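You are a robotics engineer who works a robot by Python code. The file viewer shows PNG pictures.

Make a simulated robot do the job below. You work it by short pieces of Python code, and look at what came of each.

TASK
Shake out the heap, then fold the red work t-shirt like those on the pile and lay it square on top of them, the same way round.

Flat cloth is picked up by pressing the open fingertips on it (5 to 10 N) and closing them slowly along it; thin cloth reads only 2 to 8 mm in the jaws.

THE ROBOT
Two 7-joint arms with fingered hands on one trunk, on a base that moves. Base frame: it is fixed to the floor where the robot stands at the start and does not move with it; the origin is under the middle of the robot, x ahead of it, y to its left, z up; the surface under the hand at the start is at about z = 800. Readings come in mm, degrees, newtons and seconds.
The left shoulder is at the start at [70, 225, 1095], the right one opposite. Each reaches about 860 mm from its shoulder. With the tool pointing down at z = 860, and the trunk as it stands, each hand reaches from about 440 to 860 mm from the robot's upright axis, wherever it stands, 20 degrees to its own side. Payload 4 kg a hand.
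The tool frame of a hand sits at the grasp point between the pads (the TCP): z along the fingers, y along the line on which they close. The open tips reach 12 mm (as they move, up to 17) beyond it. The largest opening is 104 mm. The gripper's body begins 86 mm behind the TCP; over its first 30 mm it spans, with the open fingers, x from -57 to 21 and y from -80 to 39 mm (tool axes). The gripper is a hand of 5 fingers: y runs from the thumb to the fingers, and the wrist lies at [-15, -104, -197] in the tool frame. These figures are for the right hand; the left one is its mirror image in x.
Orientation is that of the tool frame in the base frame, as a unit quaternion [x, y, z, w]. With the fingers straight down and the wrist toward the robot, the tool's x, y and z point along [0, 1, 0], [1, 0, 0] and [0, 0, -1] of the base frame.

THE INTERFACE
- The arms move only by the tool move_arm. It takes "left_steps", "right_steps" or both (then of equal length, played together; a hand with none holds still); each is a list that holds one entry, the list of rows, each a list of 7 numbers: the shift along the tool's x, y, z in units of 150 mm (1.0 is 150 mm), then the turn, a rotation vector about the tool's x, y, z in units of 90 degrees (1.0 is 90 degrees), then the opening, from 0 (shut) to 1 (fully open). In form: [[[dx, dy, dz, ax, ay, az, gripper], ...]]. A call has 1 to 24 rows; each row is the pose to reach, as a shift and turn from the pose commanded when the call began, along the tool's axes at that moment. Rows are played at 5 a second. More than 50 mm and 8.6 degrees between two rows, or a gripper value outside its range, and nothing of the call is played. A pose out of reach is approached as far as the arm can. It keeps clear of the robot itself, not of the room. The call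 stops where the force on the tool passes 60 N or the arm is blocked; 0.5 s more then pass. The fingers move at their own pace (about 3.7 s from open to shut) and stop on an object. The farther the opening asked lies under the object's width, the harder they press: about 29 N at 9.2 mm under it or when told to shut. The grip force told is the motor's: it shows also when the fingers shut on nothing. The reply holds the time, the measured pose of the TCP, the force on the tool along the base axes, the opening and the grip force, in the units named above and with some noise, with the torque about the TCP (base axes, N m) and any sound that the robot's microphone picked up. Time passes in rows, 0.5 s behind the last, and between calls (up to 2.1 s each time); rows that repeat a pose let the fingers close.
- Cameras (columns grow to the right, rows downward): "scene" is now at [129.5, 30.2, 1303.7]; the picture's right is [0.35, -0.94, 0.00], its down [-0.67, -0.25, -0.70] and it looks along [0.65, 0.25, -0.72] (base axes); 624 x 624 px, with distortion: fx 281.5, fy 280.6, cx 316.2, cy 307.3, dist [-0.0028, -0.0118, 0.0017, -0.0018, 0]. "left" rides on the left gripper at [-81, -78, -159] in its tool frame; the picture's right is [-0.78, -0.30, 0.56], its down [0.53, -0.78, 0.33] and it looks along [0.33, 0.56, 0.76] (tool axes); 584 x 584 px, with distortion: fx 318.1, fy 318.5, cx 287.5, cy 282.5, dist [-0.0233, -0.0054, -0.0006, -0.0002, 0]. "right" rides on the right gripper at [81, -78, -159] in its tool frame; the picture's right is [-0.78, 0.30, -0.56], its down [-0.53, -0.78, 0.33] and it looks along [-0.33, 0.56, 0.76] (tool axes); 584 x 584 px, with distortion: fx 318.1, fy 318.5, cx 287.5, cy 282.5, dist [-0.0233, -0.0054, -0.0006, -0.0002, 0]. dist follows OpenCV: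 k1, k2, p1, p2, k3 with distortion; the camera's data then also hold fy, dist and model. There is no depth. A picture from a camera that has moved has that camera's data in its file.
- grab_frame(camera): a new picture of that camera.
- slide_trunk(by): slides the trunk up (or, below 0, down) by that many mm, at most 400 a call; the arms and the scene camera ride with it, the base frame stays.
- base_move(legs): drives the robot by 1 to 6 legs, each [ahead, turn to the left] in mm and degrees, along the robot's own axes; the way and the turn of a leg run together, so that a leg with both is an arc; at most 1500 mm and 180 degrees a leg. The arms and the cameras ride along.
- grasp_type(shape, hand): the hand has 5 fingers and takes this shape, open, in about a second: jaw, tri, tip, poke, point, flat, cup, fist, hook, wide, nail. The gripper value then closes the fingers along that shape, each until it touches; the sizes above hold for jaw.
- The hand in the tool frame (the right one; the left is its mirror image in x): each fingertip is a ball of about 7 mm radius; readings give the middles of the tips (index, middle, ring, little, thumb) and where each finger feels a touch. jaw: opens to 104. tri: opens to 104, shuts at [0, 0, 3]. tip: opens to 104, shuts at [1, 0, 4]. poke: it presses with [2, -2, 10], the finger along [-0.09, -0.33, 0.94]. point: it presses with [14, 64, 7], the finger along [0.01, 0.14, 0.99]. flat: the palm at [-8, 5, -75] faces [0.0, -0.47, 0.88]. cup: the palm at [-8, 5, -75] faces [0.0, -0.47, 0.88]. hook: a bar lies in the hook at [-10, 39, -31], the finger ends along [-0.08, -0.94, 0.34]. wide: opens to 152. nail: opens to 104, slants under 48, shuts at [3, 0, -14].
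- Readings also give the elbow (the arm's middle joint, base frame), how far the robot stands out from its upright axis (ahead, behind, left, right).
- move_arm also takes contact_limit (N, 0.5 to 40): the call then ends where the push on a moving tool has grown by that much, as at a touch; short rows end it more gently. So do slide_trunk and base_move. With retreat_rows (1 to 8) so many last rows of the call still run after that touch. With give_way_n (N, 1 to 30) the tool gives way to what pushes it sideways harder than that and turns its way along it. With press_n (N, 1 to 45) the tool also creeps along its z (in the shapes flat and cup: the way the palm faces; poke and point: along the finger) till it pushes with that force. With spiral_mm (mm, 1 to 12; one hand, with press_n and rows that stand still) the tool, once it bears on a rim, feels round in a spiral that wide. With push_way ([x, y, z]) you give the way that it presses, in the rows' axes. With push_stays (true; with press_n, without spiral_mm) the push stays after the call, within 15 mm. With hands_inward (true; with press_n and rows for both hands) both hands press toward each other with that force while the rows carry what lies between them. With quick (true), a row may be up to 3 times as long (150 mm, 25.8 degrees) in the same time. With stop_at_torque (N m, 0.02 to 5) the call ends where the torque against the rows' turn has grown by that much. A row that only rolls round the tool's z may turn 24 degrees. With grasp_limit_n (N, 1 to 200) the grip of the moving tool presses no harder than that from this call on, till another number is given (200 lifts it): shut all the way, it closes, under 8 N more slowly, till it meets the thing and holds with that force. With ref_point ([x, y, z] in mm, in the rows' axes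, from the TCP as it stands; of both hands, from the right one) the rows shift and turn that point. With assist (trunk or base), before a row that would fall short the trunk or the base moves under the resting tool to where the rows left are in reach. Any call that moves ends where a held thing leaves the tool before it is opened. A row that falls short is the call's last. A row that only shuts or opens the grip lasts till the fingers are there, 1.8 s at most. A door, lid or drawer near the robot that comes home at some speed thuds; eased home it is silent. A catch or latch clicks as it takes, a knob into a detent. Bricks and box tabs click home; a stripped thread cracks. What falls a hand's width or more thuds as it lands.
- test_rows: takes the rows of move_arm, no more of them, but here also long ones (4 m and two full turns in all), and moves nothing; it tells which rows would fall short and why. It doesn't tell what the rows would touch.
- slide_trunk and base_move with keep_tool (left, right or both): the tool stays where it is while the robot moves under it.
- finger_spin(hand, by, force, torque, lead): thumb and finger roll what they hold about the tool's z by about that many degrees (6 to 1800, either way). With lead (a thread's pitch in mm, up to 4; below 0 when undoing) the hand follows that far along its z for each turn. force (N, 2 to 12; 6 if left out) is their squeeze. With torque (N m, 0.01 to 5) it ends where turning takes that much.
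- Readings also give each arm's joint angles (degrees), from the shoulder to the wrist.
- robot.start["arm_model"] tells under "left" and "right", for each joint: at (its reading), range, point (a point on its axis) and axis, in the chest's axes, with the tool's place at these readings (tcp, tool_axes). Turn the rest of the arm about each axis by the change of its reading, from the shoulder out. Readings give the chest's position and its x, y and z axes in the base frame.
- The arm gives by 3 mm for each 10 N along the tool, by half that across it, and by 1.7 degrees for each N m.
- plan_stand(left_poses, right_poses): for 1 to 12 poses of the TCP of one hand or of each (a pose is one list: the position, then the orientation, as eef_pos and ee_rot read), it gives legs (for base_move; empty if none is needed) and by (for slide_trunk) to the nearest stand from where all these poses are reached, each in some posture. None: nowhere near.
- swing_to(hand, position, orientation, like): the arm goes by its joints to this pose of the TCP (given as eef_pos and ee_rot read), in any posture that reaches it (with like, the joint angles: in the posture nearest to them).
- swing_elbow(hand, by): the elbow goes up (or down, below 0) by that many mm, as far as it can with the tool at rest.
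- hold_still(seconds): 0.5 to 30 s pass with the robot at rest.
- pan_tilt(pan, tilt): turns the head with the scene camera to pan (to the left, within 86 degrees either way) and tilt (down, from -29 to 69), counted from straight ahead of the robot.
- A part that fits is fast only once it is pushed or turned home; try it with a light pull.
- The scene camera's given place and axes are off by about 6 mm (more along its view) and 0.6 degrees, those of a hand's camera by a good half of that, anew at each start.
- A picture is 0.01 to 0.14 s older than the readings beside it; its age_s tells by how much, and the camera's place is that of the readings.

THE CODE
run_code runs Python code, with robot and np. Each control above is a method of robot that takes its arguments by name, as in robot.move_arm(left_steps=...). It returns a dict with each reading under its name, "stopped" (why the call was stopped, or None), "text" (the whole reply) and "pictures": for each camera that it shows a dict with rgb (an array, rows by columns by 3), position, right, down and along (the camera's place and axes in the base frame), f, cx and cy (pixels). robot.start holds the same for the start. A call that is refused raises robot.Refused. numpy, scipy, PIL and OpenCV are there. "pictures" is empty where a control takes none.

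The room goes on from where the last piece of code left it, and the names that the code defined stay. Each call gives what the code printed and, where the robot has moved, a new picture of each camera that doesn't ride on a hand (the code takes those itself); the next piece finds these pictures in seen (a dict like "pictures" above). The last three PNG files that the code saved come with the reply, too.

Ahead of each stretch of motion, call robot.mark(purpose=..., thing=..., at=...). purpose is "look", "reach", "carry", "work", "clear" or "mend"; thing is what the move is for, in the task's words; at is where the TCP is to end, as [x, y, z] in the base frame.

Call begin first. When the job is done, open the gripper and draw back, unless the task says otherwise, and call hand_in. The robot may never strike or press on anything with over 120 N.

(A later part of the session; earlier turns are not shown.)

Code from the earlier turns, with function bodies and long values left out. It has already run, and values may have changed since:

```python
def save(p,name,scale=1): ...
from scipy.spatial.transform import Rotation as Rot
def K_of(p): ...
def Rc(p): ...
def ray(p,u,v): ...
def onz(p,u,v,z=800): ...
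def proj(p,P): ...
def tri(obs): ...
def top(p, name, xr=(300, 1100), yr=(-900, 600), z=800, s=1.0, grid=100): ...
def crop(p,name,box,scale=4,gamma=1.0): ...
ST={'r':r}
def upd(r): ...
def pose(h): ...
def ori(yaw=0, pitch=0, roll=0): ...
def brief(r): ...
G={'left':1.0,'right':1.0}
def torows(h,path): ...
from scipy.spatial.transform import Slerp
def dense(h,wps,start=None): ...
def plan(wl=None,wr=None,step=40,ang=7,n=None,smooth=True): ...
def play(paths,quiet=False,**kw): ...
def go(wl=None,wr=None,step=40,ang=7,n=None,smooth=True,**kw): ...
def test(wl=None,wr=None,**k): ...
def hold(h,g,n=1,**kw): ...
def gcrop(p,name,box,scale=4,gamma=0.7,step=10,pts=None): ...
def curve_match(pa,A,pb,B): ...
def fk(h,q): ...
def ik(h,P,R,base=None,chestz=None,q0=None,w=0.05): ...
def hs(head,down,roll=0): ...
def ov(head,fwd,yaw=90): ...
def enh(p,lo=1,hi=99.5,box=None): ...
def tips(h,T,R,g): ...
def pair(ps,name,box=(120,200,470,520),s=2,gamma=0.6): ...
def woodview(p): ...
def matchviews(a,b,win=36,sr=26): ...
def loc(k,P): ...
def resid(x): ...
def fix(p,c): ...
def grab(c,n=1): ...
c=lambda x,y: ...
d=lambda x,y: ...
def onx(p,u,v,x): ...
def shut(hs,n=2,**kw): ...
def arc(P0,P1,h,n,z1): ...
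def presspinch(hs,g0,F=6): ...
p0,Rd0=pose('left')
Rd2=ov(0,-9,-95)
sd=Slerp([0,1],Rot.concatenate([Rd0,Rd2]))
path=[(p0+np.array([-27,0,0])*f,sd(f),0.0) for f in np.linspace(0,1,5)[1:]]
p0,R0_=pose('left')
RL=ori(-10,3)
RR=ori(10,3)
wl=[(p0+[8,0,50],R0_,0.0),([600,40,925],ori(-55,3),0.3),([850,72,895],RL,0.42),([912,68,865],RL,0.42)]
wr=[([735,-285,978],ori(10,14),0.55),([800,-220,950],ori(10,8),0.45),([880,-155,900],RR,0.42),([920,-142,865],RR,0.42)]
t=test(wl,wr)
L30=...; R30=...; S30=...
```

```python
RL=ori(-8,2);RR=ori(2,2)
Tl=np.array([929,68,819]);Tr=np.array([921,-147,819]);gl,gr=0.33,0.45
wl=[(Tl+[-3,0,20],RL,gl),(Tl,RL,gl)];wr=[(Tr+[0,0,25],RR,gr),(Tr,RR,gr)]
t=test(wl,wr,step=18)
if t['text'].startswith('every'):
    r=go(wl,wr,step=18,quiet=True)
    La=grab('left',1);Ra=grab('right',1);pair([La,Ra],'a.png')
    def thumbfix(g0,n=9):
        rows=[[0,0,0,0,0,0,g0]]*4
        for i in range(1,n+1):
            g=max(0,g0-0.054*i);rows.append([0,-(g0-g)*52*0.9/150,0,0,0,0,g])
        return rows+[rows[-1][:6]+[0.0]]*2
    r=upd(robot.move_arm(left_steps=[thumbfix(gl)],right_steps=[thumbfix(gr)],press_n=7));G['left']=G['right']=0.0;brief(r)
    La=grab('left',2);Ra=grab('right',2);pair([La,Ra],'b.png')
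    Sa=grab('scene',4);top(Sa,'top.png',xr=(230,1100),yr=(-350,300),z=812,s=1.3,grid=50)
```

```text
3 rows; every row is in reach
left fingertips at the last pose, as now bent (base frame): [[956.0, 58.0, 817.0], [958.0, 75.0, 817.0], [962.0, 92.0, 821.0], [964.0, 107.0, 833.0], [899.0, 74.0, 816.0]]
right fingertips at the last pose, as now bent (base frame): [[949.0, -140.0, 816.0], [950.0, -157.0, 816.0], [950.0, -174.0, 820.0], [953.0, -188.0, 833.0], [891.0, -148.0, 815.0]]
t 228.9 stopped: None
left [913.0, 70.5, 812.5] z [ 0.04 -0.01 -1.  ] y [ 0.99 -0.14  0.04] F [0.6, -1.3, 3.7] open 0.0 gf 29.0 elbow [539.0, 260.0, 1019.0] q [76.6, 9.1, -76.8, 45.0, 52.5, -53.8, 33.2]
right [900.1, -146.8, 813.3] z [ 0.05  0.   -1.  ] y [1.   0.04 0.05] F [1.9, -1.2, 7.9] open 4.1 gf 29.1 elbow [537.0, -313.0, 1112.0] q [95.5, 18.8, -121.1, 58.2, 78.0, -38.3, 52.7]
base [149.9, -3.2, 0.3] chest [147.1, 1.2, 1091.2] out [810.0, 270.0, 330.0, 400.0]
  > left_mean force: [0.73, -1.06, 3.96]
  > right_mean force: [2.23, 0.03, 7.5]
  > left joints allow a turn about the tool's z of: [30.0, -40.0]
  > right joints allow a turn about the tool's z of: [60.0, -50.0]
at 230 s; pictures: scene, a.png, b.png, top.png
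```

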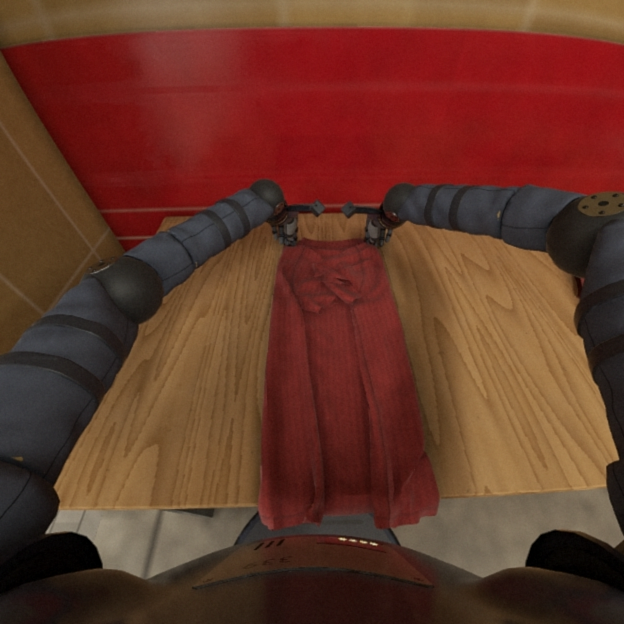

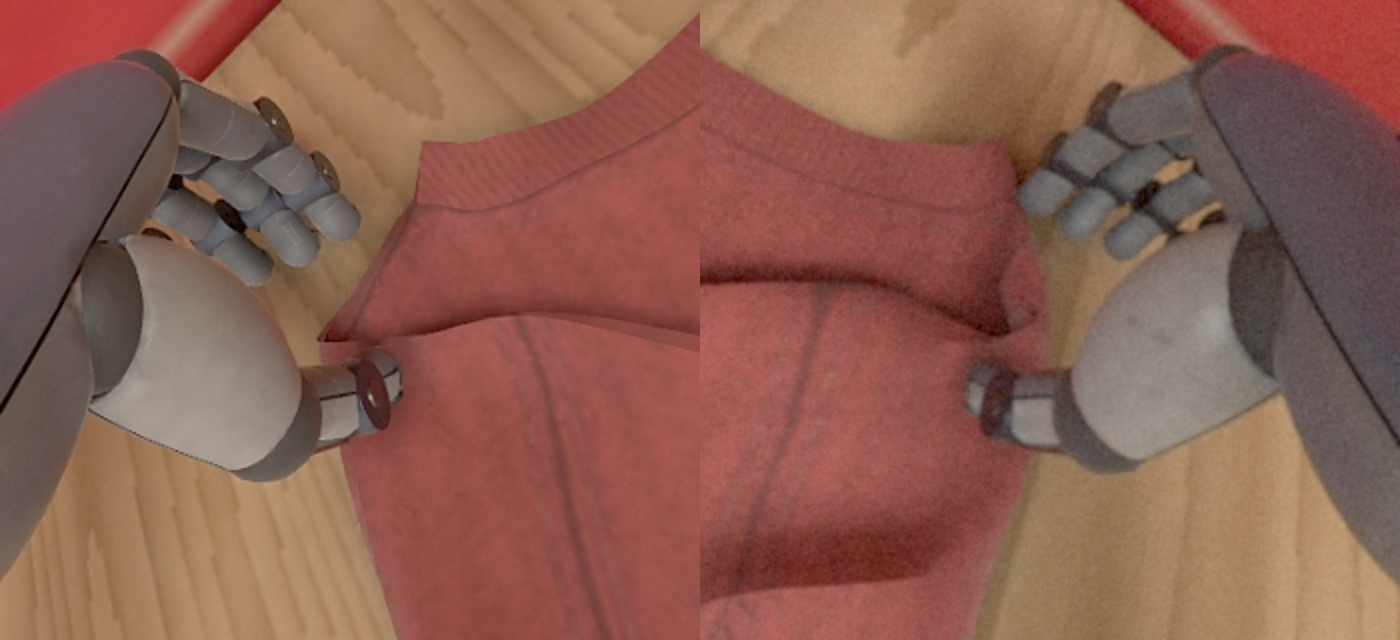

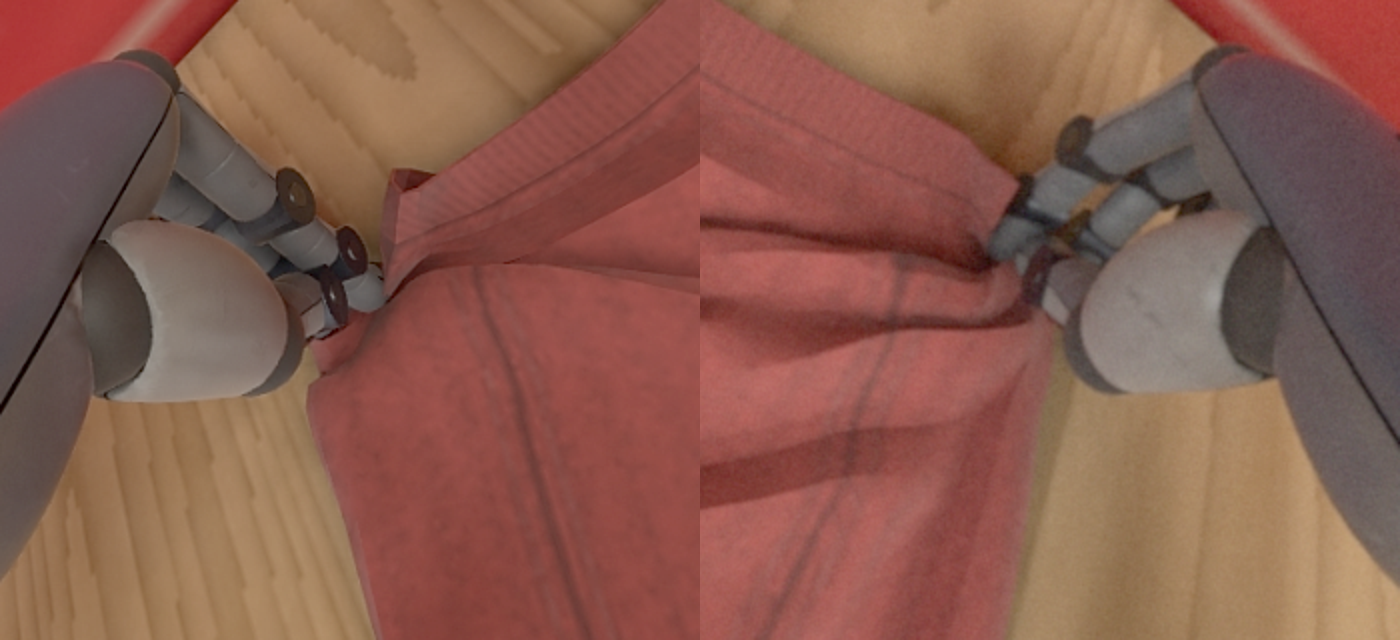

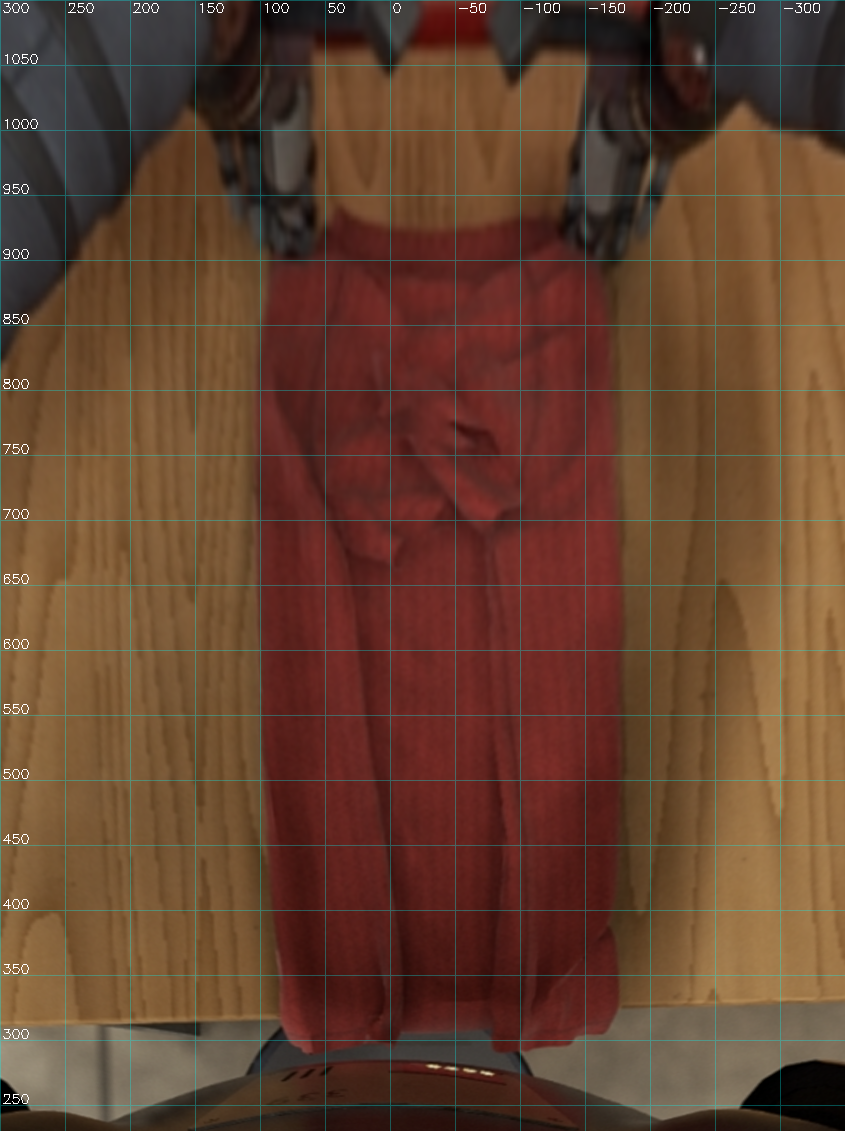

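```python
robot.mark(purpose='work',thing='fold the t-shirt in half',at=[905,70,850])
r=go([([908,70,855],RL)],[([897,-147,858],RR)],step=15)
La=grab('left',3);Ra=grab('right',3);pair([La,Ra],'b.png',box=(100,200,490,540))
```

```text
t 231.0 stopped: stopped in row 3 (right hand): the held thing left the tool; the commanded pose is now the measured one
left [909.3, 70.0, 851.0] z [ 0.03 -0.01 -1.  ] y [ 0.99 -0.14  0.03] F [1.6, -0.3, -0.9] open 0.0 gf 20.6 elbow [541.0, 270.0, 1036.0] q [79.4, 10.8, -75.2, 49.2, 53.4, -59.0, 33.7]
right [897.1, -148.2, 851.1] z [ 0.02 -0.   -1.  ] y [1.   0.03 0.02] F [1.1, 0.5, -1.2] open 0.9 gf 20.2 elbow [533.0, -322.1, 1131.0] q [99.0, 20.4, -118.5, 60.4, 80.9, -43.1, 49.4]
base [149.9, -3.2, 0.3] chest [148.8, 0.6, 1091.2] out [800.0, 270.0, 340.0, 400.0]
  > left joints allow a turn about the tool's z of: [40.0, -50.0]
  > right joints allow a turn about the tool's z of: [60.0, -60.0]
  > stopped in row 3 (right hand): the held thing left the tool; the commanded pose is now the measured one
at 232 s; pictures: scene, b.png
```

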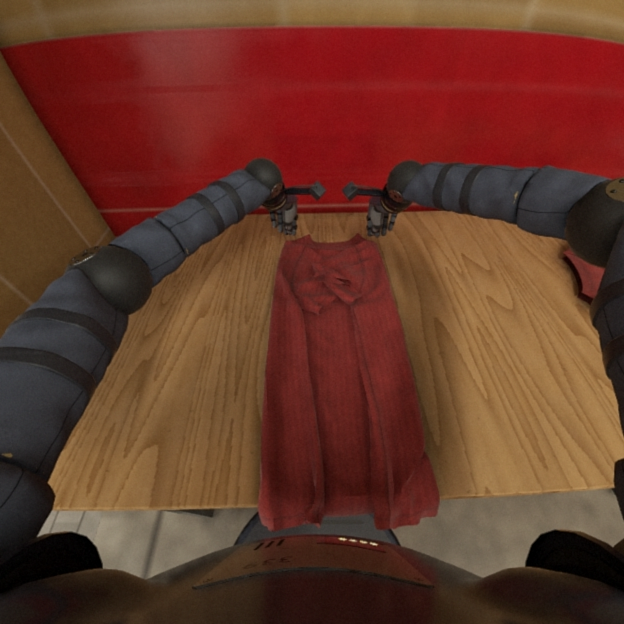

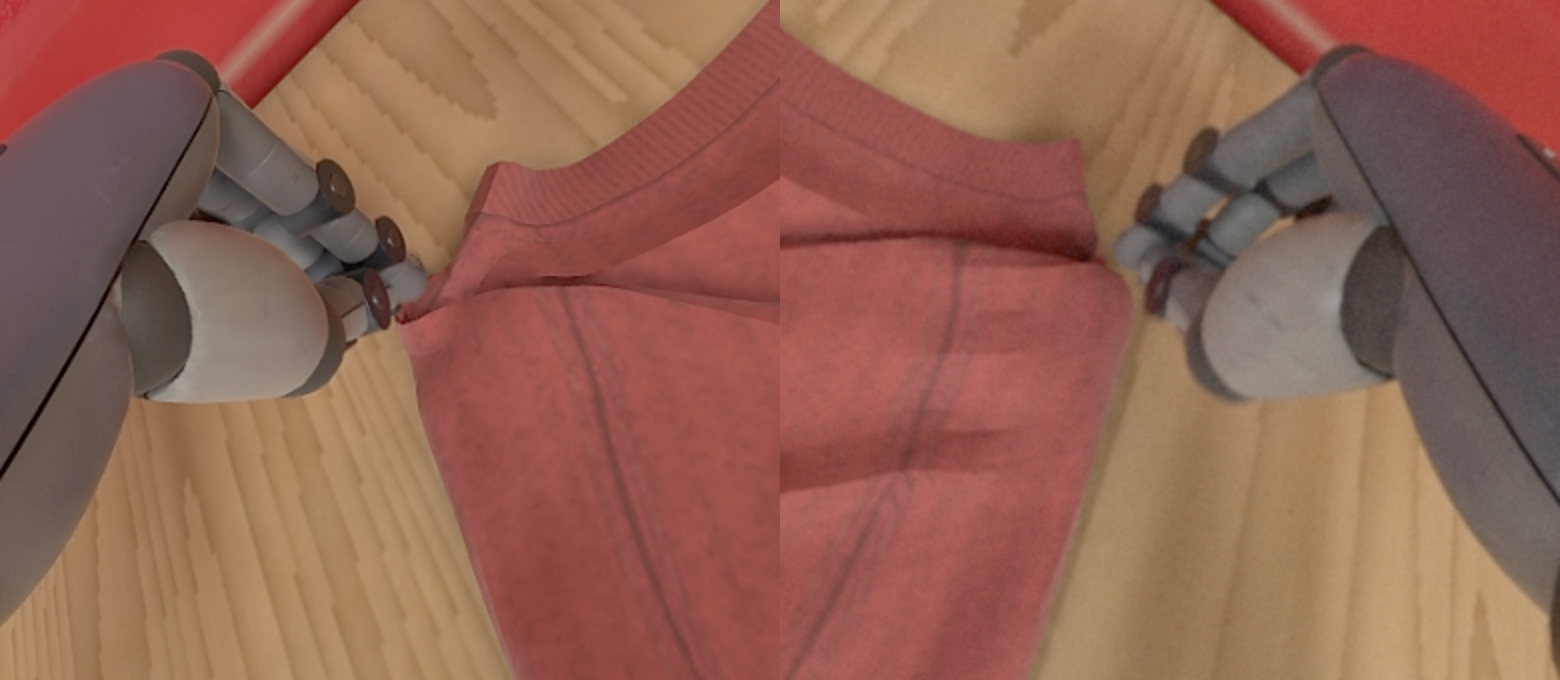

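```python
robot.mark(purpose='mend',thing="the t-shirt's shoulders",at=[905,58,812])
RL=ori(-12,-3);RR=ori(12,-3)
wl=[([906,58,850],RL,0.68)];wr=[([902,-128,852],RR,0.72)]
t=test(wl,wr)
if t['text'].startswith('every'):
    r=play({h:p+[p[-1]] for h,p in plan(wl,wr).items()})
    L31=grab('left',6);R31=grab('right',6);S31=grab('scene',6)
    top(L31,'a.png',xr=(830,990),yr=(-40,120),z=810,s=5,grid=20);top(R31,'b.png',xr=(830,990),yr=(-200,-40),z=812,s=5,grid=20)
    top(S31,'top.png',xr=(700,1100),yr=(-250,200),z=812,s=2.5,grid=50)
```

```text
2 rows; every row is in reach
left fingertips at the last pose, as now bent (base frame): [[906.0, 50.0, 846.0], [910.0, 69.0, 847.0], [915.0, 85.0, 850.0], [920.0, 99.0, 862.0], [908.0, 60.0, 850.0]]
right fingertips at the last pose, as now bent (base frame): [[909.0, -119.0, 847.0], [907.0, -138.0, 850.0], [911.0, -154.0, 851.0], [916.0, -168.0, 864.0], [905.0, -126.0, 855.0]]
t 232.8 stopped: None
left [905.9, 58.0, 850.1] z [-0.05  0.01 -1.  ] y [ 0.98 -0.21 -0.05] F [1.2, -0.5, -0.1] open 70.5 gf 0.1 elbow [545.0, 242.0, 1044.0] q [80.7, 5.9, -73.6, 40.4, 59.1, -61.1, 23.8]
right [901.5, -127.5, 852.0] z [-0.05 -0.01 -1.  ] y [ 0.98  0.21 -0.06] F [0.0, -0.7, -0.9] open 78.0 gf 0.1 elbow [541.0, -300.0, 1112.0] q [94.9, 16.7, -111.1, 49.3, 93.1, -46.7, 24.6]
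base [149.9, -3.2, 0.3] chest [149.0, 0.8, 1091.2] out [830.0, 270.0, 320.0, 380.0]
  > left joints allow a turn about the tool's z of: [30.0, -40.0]
  > right joints allow a turn about the tool's z of: [60.0, -40.0]
at 233 s; pictures: scene, a.png, b.png, top.png
```

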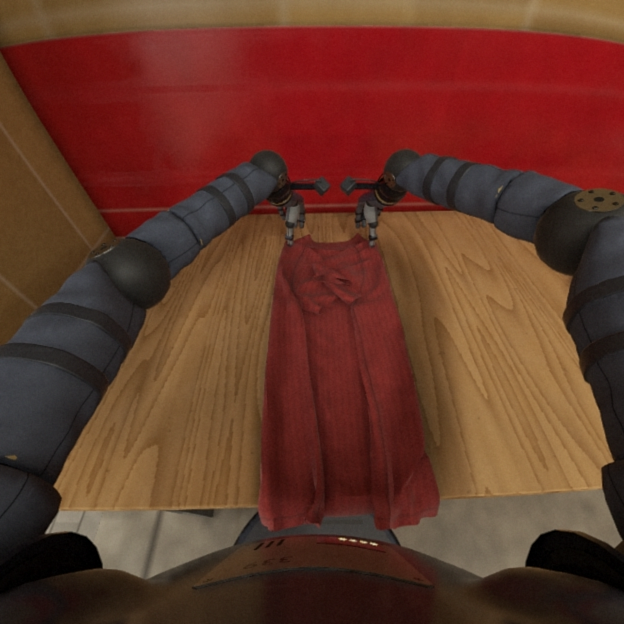

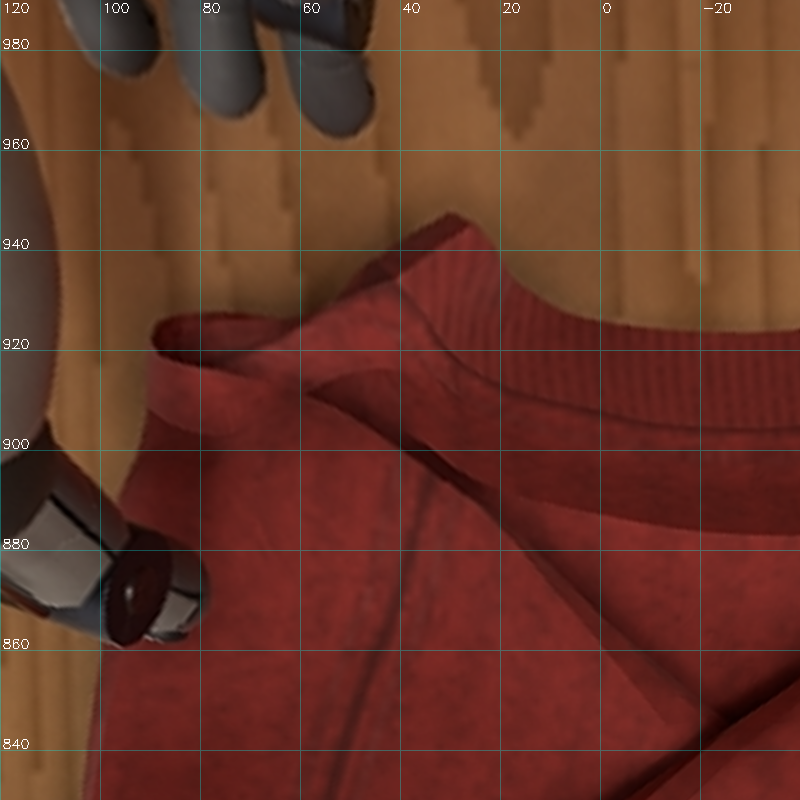

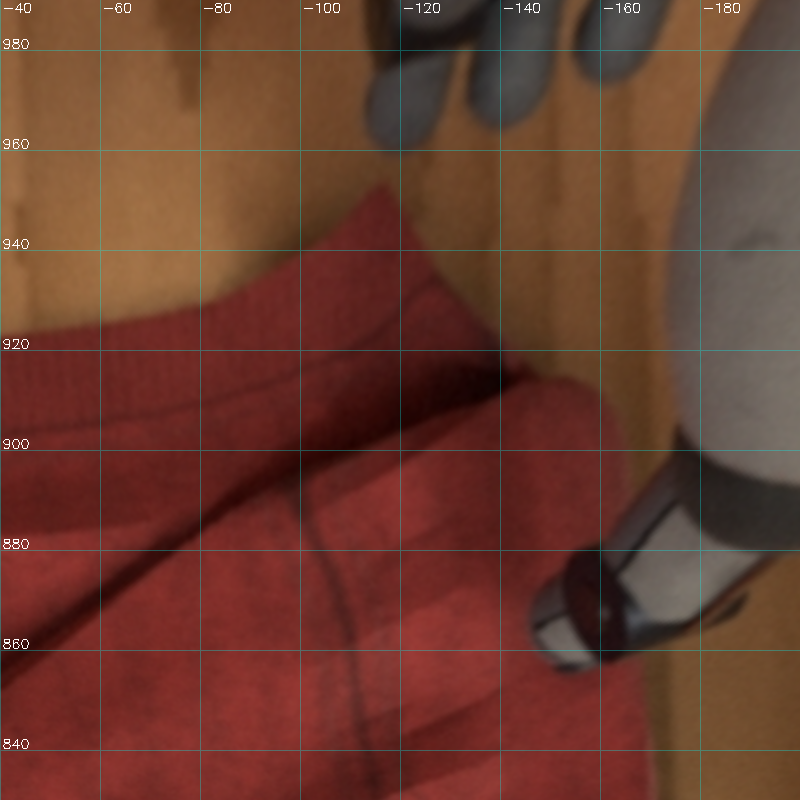

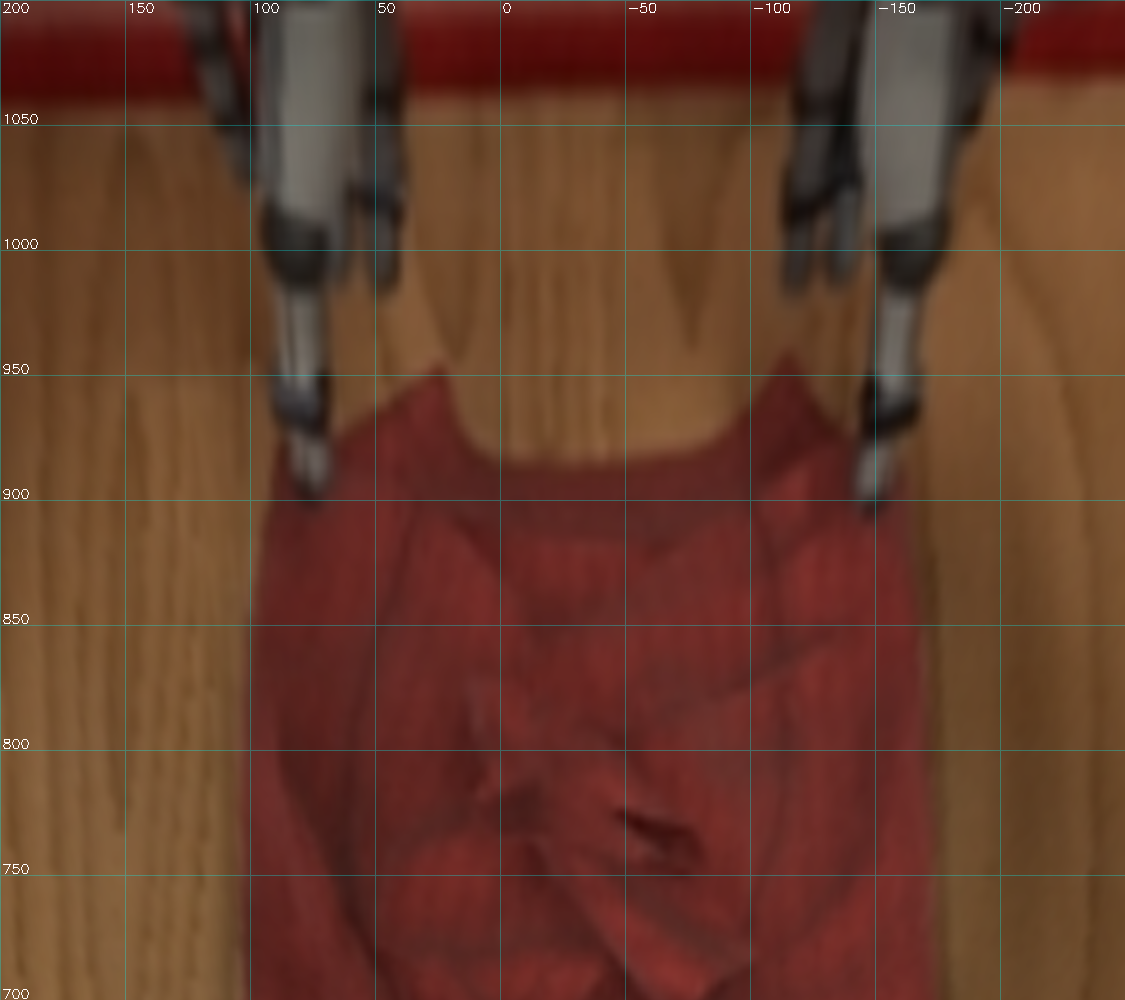

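```python
Tl=np.array([906,59,818]);Tr=np.array([907,-134,818]);gl,gr=0.68,0.72
wl=[(Tl,RL,gl)];wr=[(Tr+[0,0,0],RR,gr)]
t=test(wl,wr,step=14)
if t['text'].startswith('every'):
    r=go(wl,wr,step=14,quiet=True)
    r=upd(robot.move_arm(left_steps=[[[0,0,0,0,0,0,gl]]*5],right_steps=[[[0,0,0,0,0,0,gr]]*5],press_n=8));brief(r)
    La=grab('left',2);Ra=grab('right',2);pair([La,Ra],'a.png',box=(100,200,490,540))
```

```text
3 rows; every row is in reach
left fingertips at the last pose, as now bent (base frame): [[946.0, 43.0, 812.0], [950.0, 61.0, 812.0], [953.0, 77.0, 814.0], [958.0, 91.0, 828.0], [863.0, 69.0, 818.0]]
right fingertips at the last pose, as now bent (base frame): [[949.0, -119.0, 811.0], [952.0, -136.0, 812.0], [957.0, -152.0, 816.0], [962.0, -167.0, 830.0], [862.0, -145.0, 818.0]]
t 235.4 stopped: None
left [905.2, 58.8, 812.9] z [-0.05  0.01 -1.  ] y [ 0.98 -0.21 -0.05] F [2.9, -0.3, 7.8] open 49.9 gf 0.7 elbow [541.0, 236.0, 1025.0] q [77.3, 4.9, -73.3, 37.6, 57.9, -57.0, 22.2]
right [907.7, -134.0, 813.6] z [-0.03 -0.   -1.  ] y [ 0.98  0.2  -0.03] F [0.0, 0.2, 6.4] open 69.0 gf 2.6 elbow [542.0, -295.0, 1085.0] q [90.2, 15.9, -110.5, 45.8, 91.0, -42.6, 24.0]
base [149.9, -3.2, 0.3] chest [146.9, 1.1, 1091.3] out [830.0, 270.0, 310.0, 370.0]
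  > left_mean force: [2.27, -0.6, 4.36]
  > left_touch: [[-10.1, 36.2, 10.7], -, -, -, -]
  > right_mean force: [-0.16, 0.04, 4.2]
  > left joints allow a turn about the tool's z of: [20.0, -40.0]
  > right joints allow a turn about the tool's z of: [50.0, -30.0]
at 235 s; pictures: scene, a.png
```

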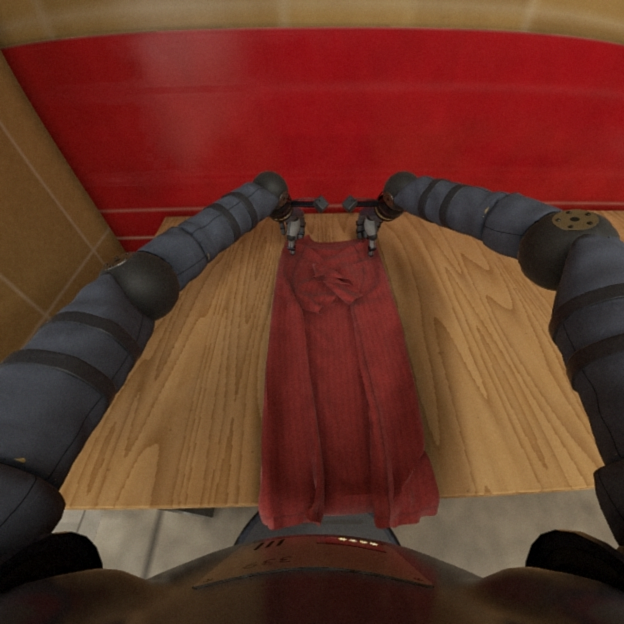

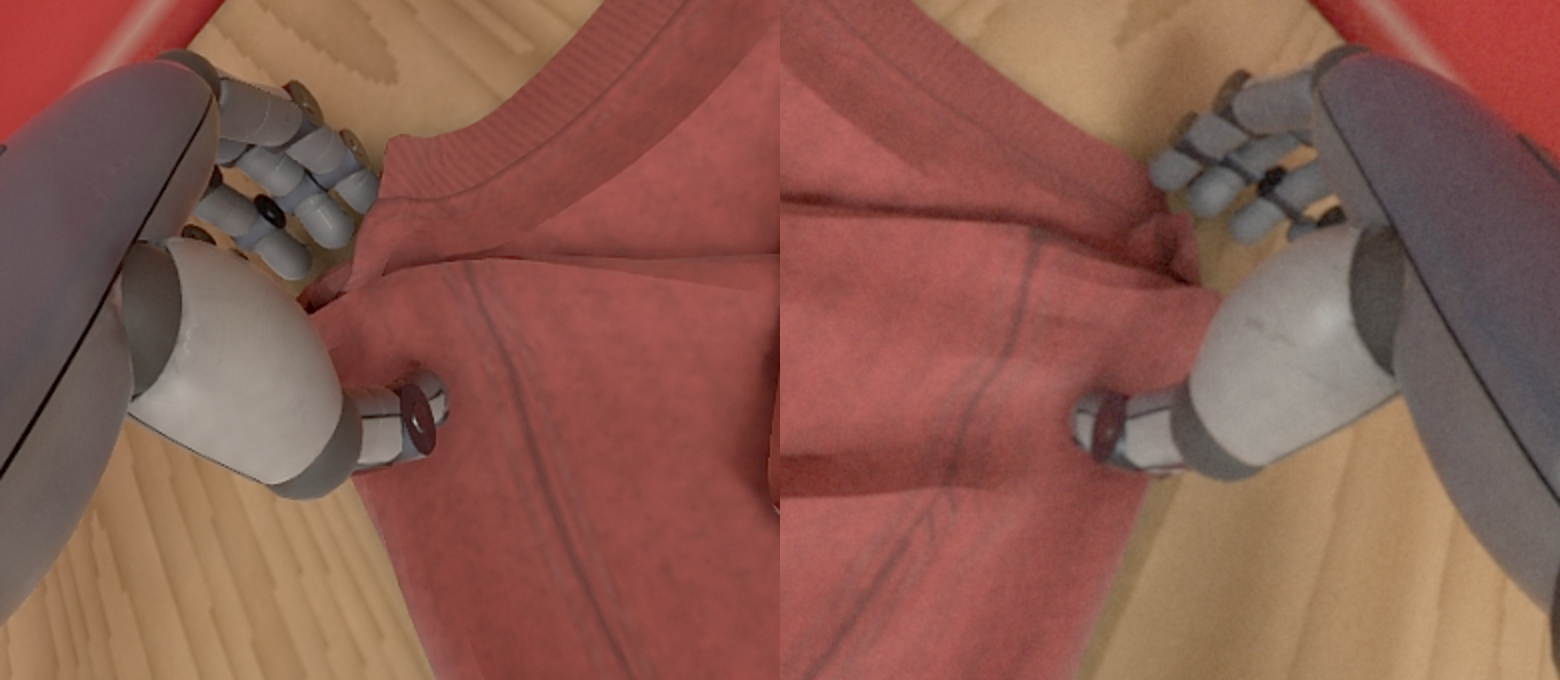

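```python
def closing(g0,shift=0.3):
    rows=[]
    for f in (0.8,0.6,0.4,0.2,0.0):
        rows.append([0,0,0,0,0,0,g0*f])
    return rows+[rows[-1]]
r=upd(robot.move_arm(left_steps=[closing(gl)],right_steps=[closing(gr)],press_n=8));G['left']=G['right']=0.0;brief(r)
La=grab('left',2);Ra=grab('right',2);pair([La,Ra],'b.png',box=(100,200,490,540))
Sa=grab('scene',4);top(Sa,'top.png',xr=(230,1100),yr=(-350,300),z=812,s=1.3,grid=50)
```

```text
t 239.2 stopped: None
left [903.8, 57.6, 811.9] z [-0.05  0.01 -1.  ] y [ 0.98 -0.22 -0.05] F [0.6, -2.0, 8.6] open 9.6 gf 29.0 elbow [541.0, 235.0, 1024.0] q [77.2, 4.8, -73.2, 37.4, 57.9, -57.0, 22.0]
right [906.1, -133.5, 812.4] z [-0.03 -0.   -1.  ] y [ 0.98  0.2  -0.03] F [-1.2, 0.2, 8.3] open 9.3 gf 28.9 elbow [542.0, -295.0, 1084.0] q [90.0, 15.9, -110.5, 46.0, 90.8, -42.5, 24.2]
base [149.9, -3.2, 0.3] chest [145.9, 0.9, 1091.2] out [810.0, 270.0, 310.0, 370.0]
  > left_mean force: [1.51, -0.87, 7.15]
  > left_touch: [[-5.1, 12.6, 10.7], -, -, -, -]
  > right_mean force: [0.07, -0.12, 7.87]
  > left joints allow a turn about the tool's z of: [20.0, -40.0]
  > right joints allow a turn about the tool's z of: [60.0, -30.0]
at 240 s; pictures: scene, b.png, top.png
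```

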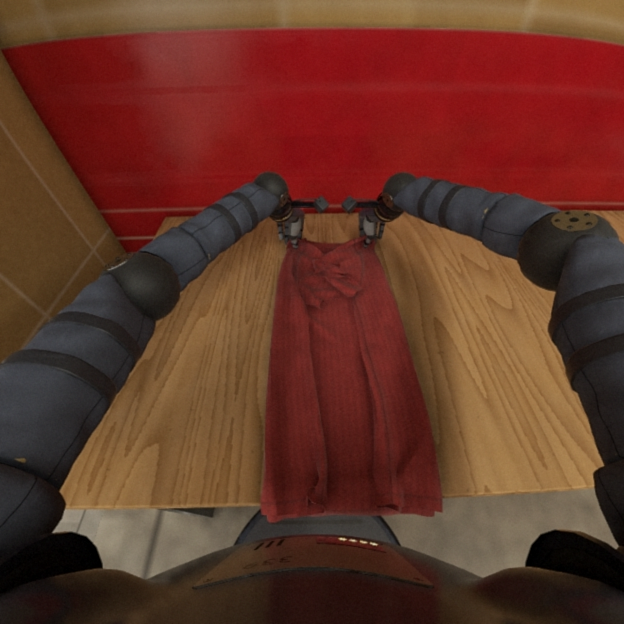

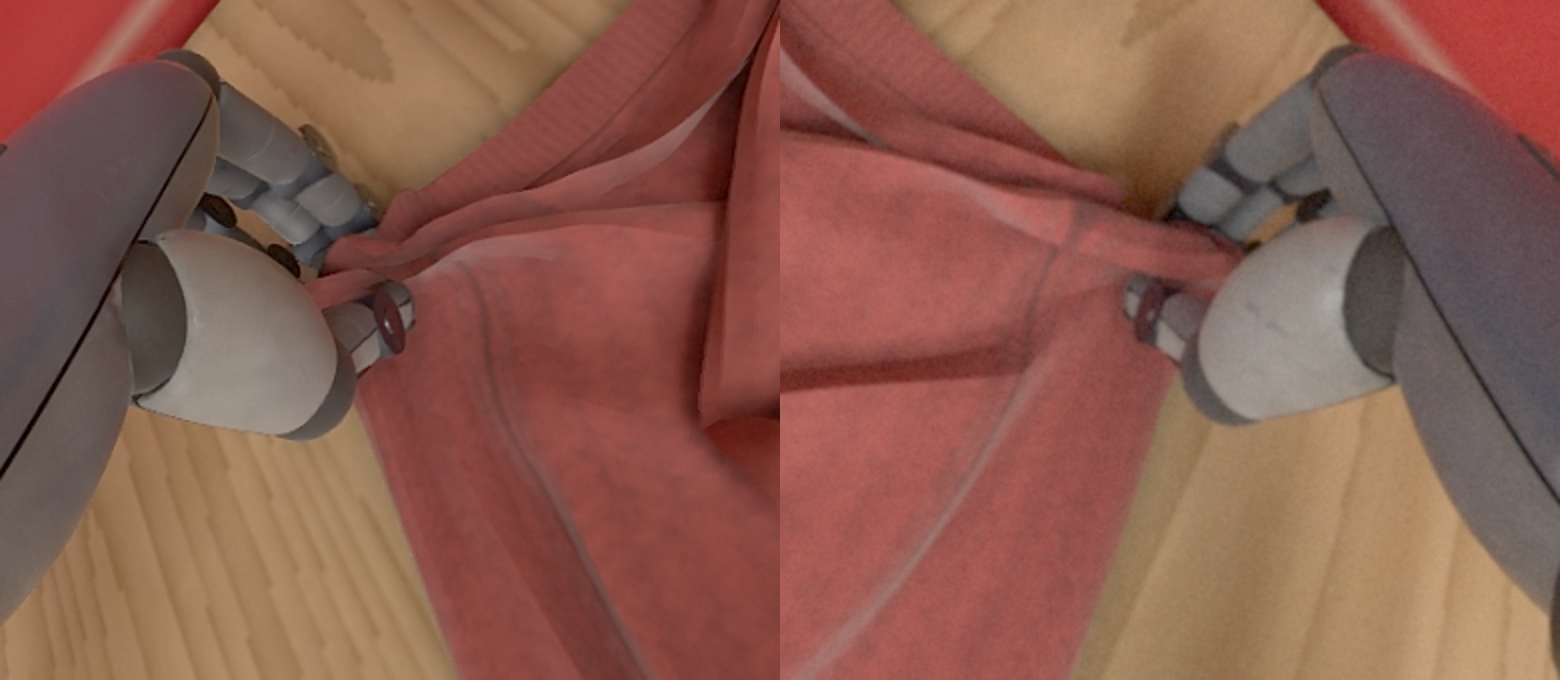

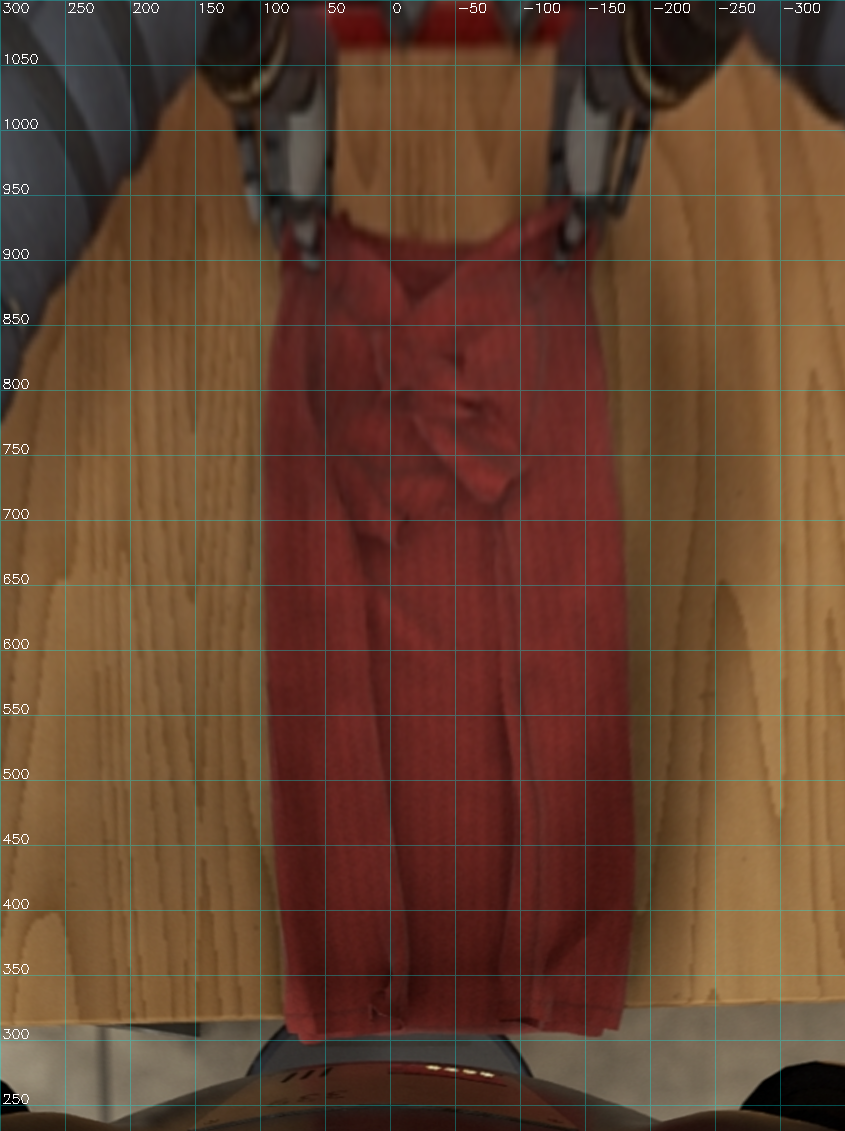

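```python
print(brief(ST['r']))
ps=grab('scene',3); pl=grab('left',3); pr=grab('right',3)
save(ps,'s.png') if False else None
pair([pl,pr],'h.png',(0,0,584,584),1)
gcrop(ps,'s.png',(0,0,624,624),1.5)
```

```text
t 239.2 stopped: None
left [903.8, 57.6, 811.9] z [-0.05  0.01 -1.  ] y [ 0.98 -0.22 -0.05] F [0.6, -2.0, 8.6] open 9.6 gf 29.0 elbow [541.0, 235.0, 1024.0] q [77.2, 4.8, -73.2, 37.4, 57.9, -57.0, 22.0]
right [906.1, -133.5, 812.4] z [-0.03 -0.   -1.  ] y [ 0.98  0.2  -0.03] F [-1.2, 0.2, 8.3] open 9.3 gf 28.9 elbow [542.0, -295.0, 1084.0] q [90.0, 15.9, -110.5, 46.0, 90.8, -42.5, 24.2]
base [149.9, -3.2, 0.3] chest [145.9, 0.9, 1091.2] out [810.0, 270.0, 310.0, 370.0]
  > left_mean force: [1.51, -0.87, 7.15]
  > left_touch: [[-5.1, 12.6, 10.7], -, -, -, -]
  > right_mean force: [0.07, -0.12, 7.87]
  > left joints allow a turn about the tool's z of: [20.0, -40.0]
  > right joints allow a turn about the tool's z of: [60.0, -30.0]
None
at 240 s; pictures: h.png, s.png
```

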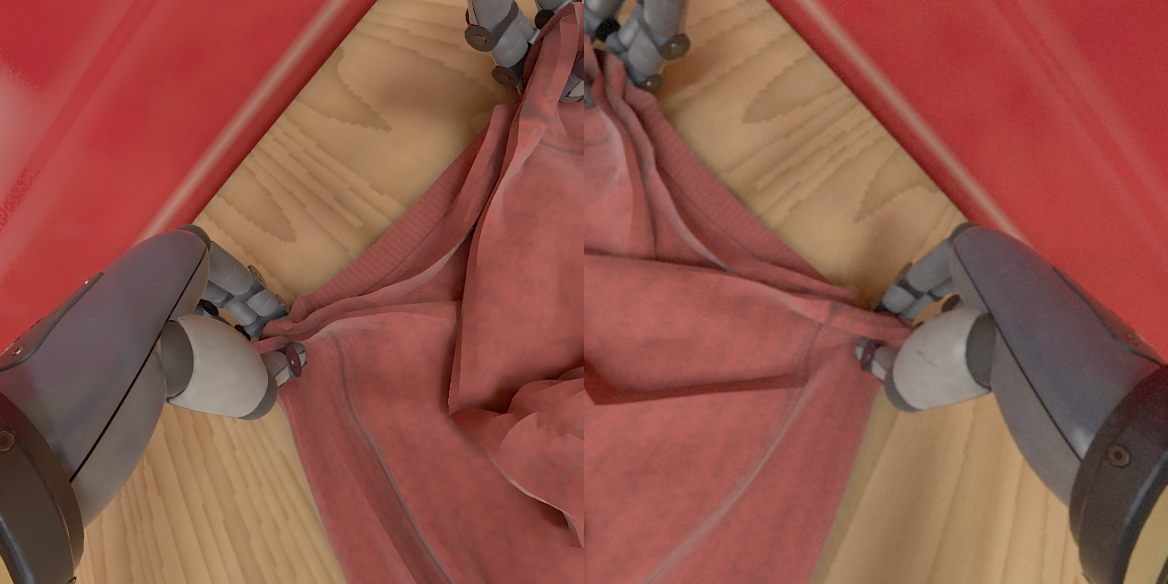

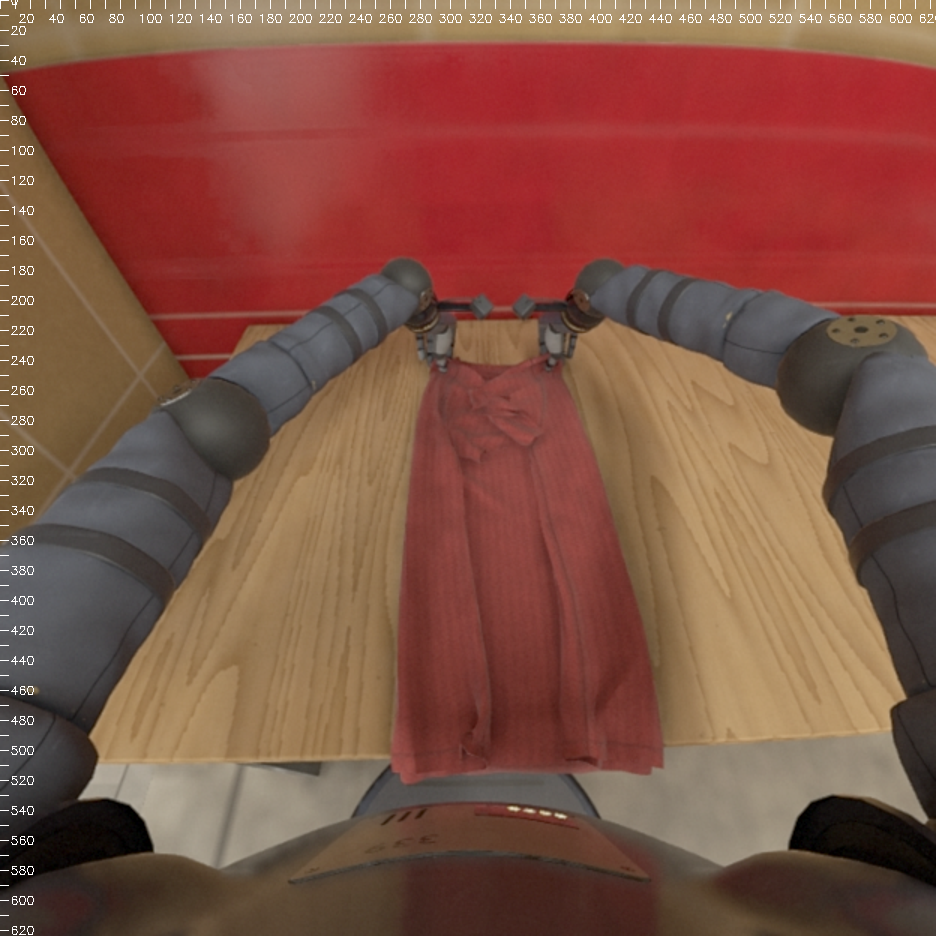

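```python
robot.mark(purpose='work',thing='red work t-shirt (fold in half)',at=[790,-38,995])
wl=[([895,57.5,850],ori(-12,0),0),([850,57,935],ori(-12,6),0),([790,56,998],ori(-12,14),0)]
wr=[([896,-133.5,850],ori(12,0),0),([850,-134,935],ori(12,6),0),([790,-135,998],ori(12,14),0)]
t=test(wl,wr,step=28)
if t['text'].startswith('every'):
    go(wl,wr,step=28)
pl=grab('left',2); pr=grab('right',2); ps=grab('scene',3)
pair([pl,pr],'h.png',(0,0,584,584),1)
gcrop(ps,'s.png',(160,100,480,560),2.2,step=20)
```

```text
8 rows; every row is in reach
left fingertips at the last pose, as now bent (base frame): [[804.0, 52.0, 990.0], [805.0, 66.0, 990.0], [804.0, 83.0, 992.0], [805.0, 98.0, 1005.0], [787.0, 58.0, 990.0]]
right fingertips at the last pose, as now bent (base frame): [[804.0, -131.0, 992.0], [805.0, -142.0, 990.0], [804.0, -161.0, 992.0], [805.0, -175.0, 1006.0], [788.0, -135.0, 991.0]]
t 242.8 stopped: None
left [791.8, 56.9, 991.2] z [ 0.23 -0.05 -0.97] y [ 0.95 -0.2   0.23] F [1.6, -0.5, -0.8] open 4.6 gf 29.0 elbow [516.0, 366.0, 1066.9] q [83.9, 28.2, -70.1, 96.9, 45.9, -76.8, 53.5]
right [793.4, -134.8, 991.5] z [ 0.22  0.04 -0.97] y [0.95 0.2  0.23] F [0.1, 0.6, 1.4] open 0.0 gf 30.1 elbow [462.0, -420.0, 1202.0] q [116.1, 39.8, -113.4, 100.5, 64.4, -49.5, 63.3]
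base [149.9, -3.2, 0.3] chest [148.9, 0.8, 1092.5] out [690.0, 270.0, 440.0, 500.0]
  > left joints allow a turn about the tool's z of: [130.0, -130.0]
  > right joints allow a turn about the tool's z of: [160.0, -140.0]
at 243 s; pictures: scene, h.png, s.png
```

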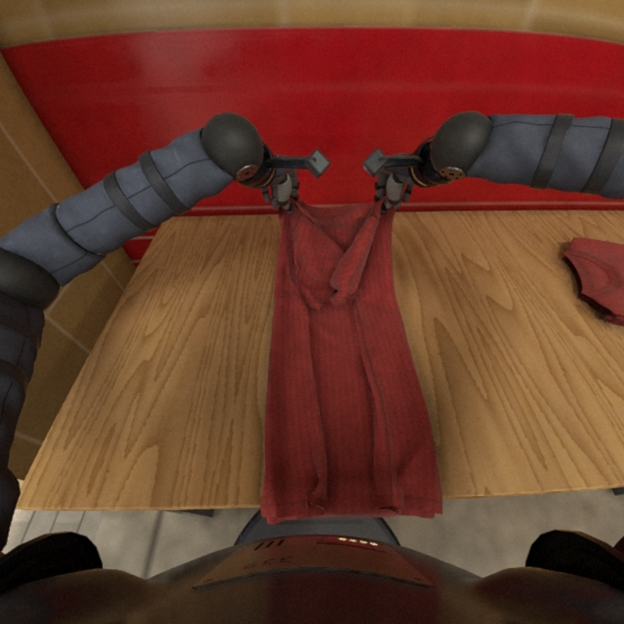

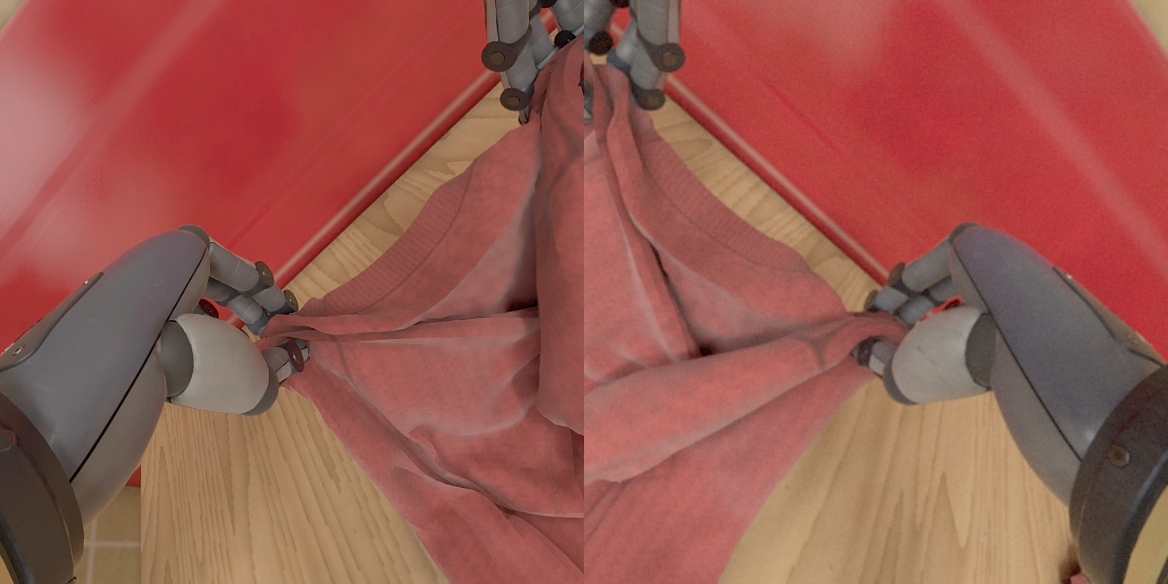

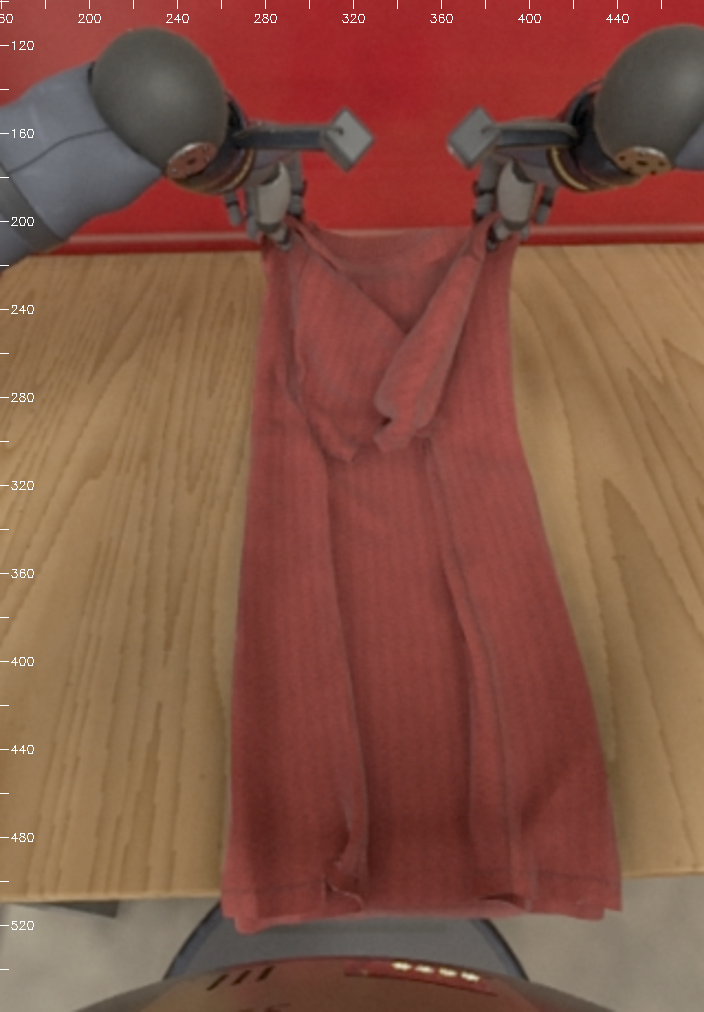

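```python
robot.mark(purpose='work',thing='red work t-shirt (fold in half)',at=[452,-40,991])
r=upd(robot.base_move(legs=[[-340,0]])); brief(r)
pl=grab('left',2); pr=grab('right',2); ps=grab('scene',3)
pair([pl,pr],'h.png',(0,0,584,584),1)
gcrop(ps,'s.png',(200,100,480,420),3,step=20)
```

```text
t 245.8 stopped: None
left [452.7, 56.4, 992.1] z [ 0.23 -0.05 -0.97] y [ 0.95 -0.2   0.23] F [1.6, 0.1, -1.1] open 4.6 gf 29.3 elbow [178.0, 366.0, 1067.0] q [83.9, 28.2, -70.1, 96.9, 45.9, -76.9, 53.6]
right [455.0, -135.2, 992.1] z [ 0.23  0.04 -0.97] y [0.95 0.2  0.23] F [0.3, 1.1, 0.9] open 0.0 gf 28.6 elbow [124.0, -421.0, 1202.0] q [116.1, 39.8, -113.4, 100.4, 64.3, -49.5, 63.3]
base [-188.1, -2.2, 0.3] chest [-189.8, -0.3, 1092.5] out [690.0, 270.0, 440.0, 500.0]
at 246 s; pictures: scene, h.png, s.png
```

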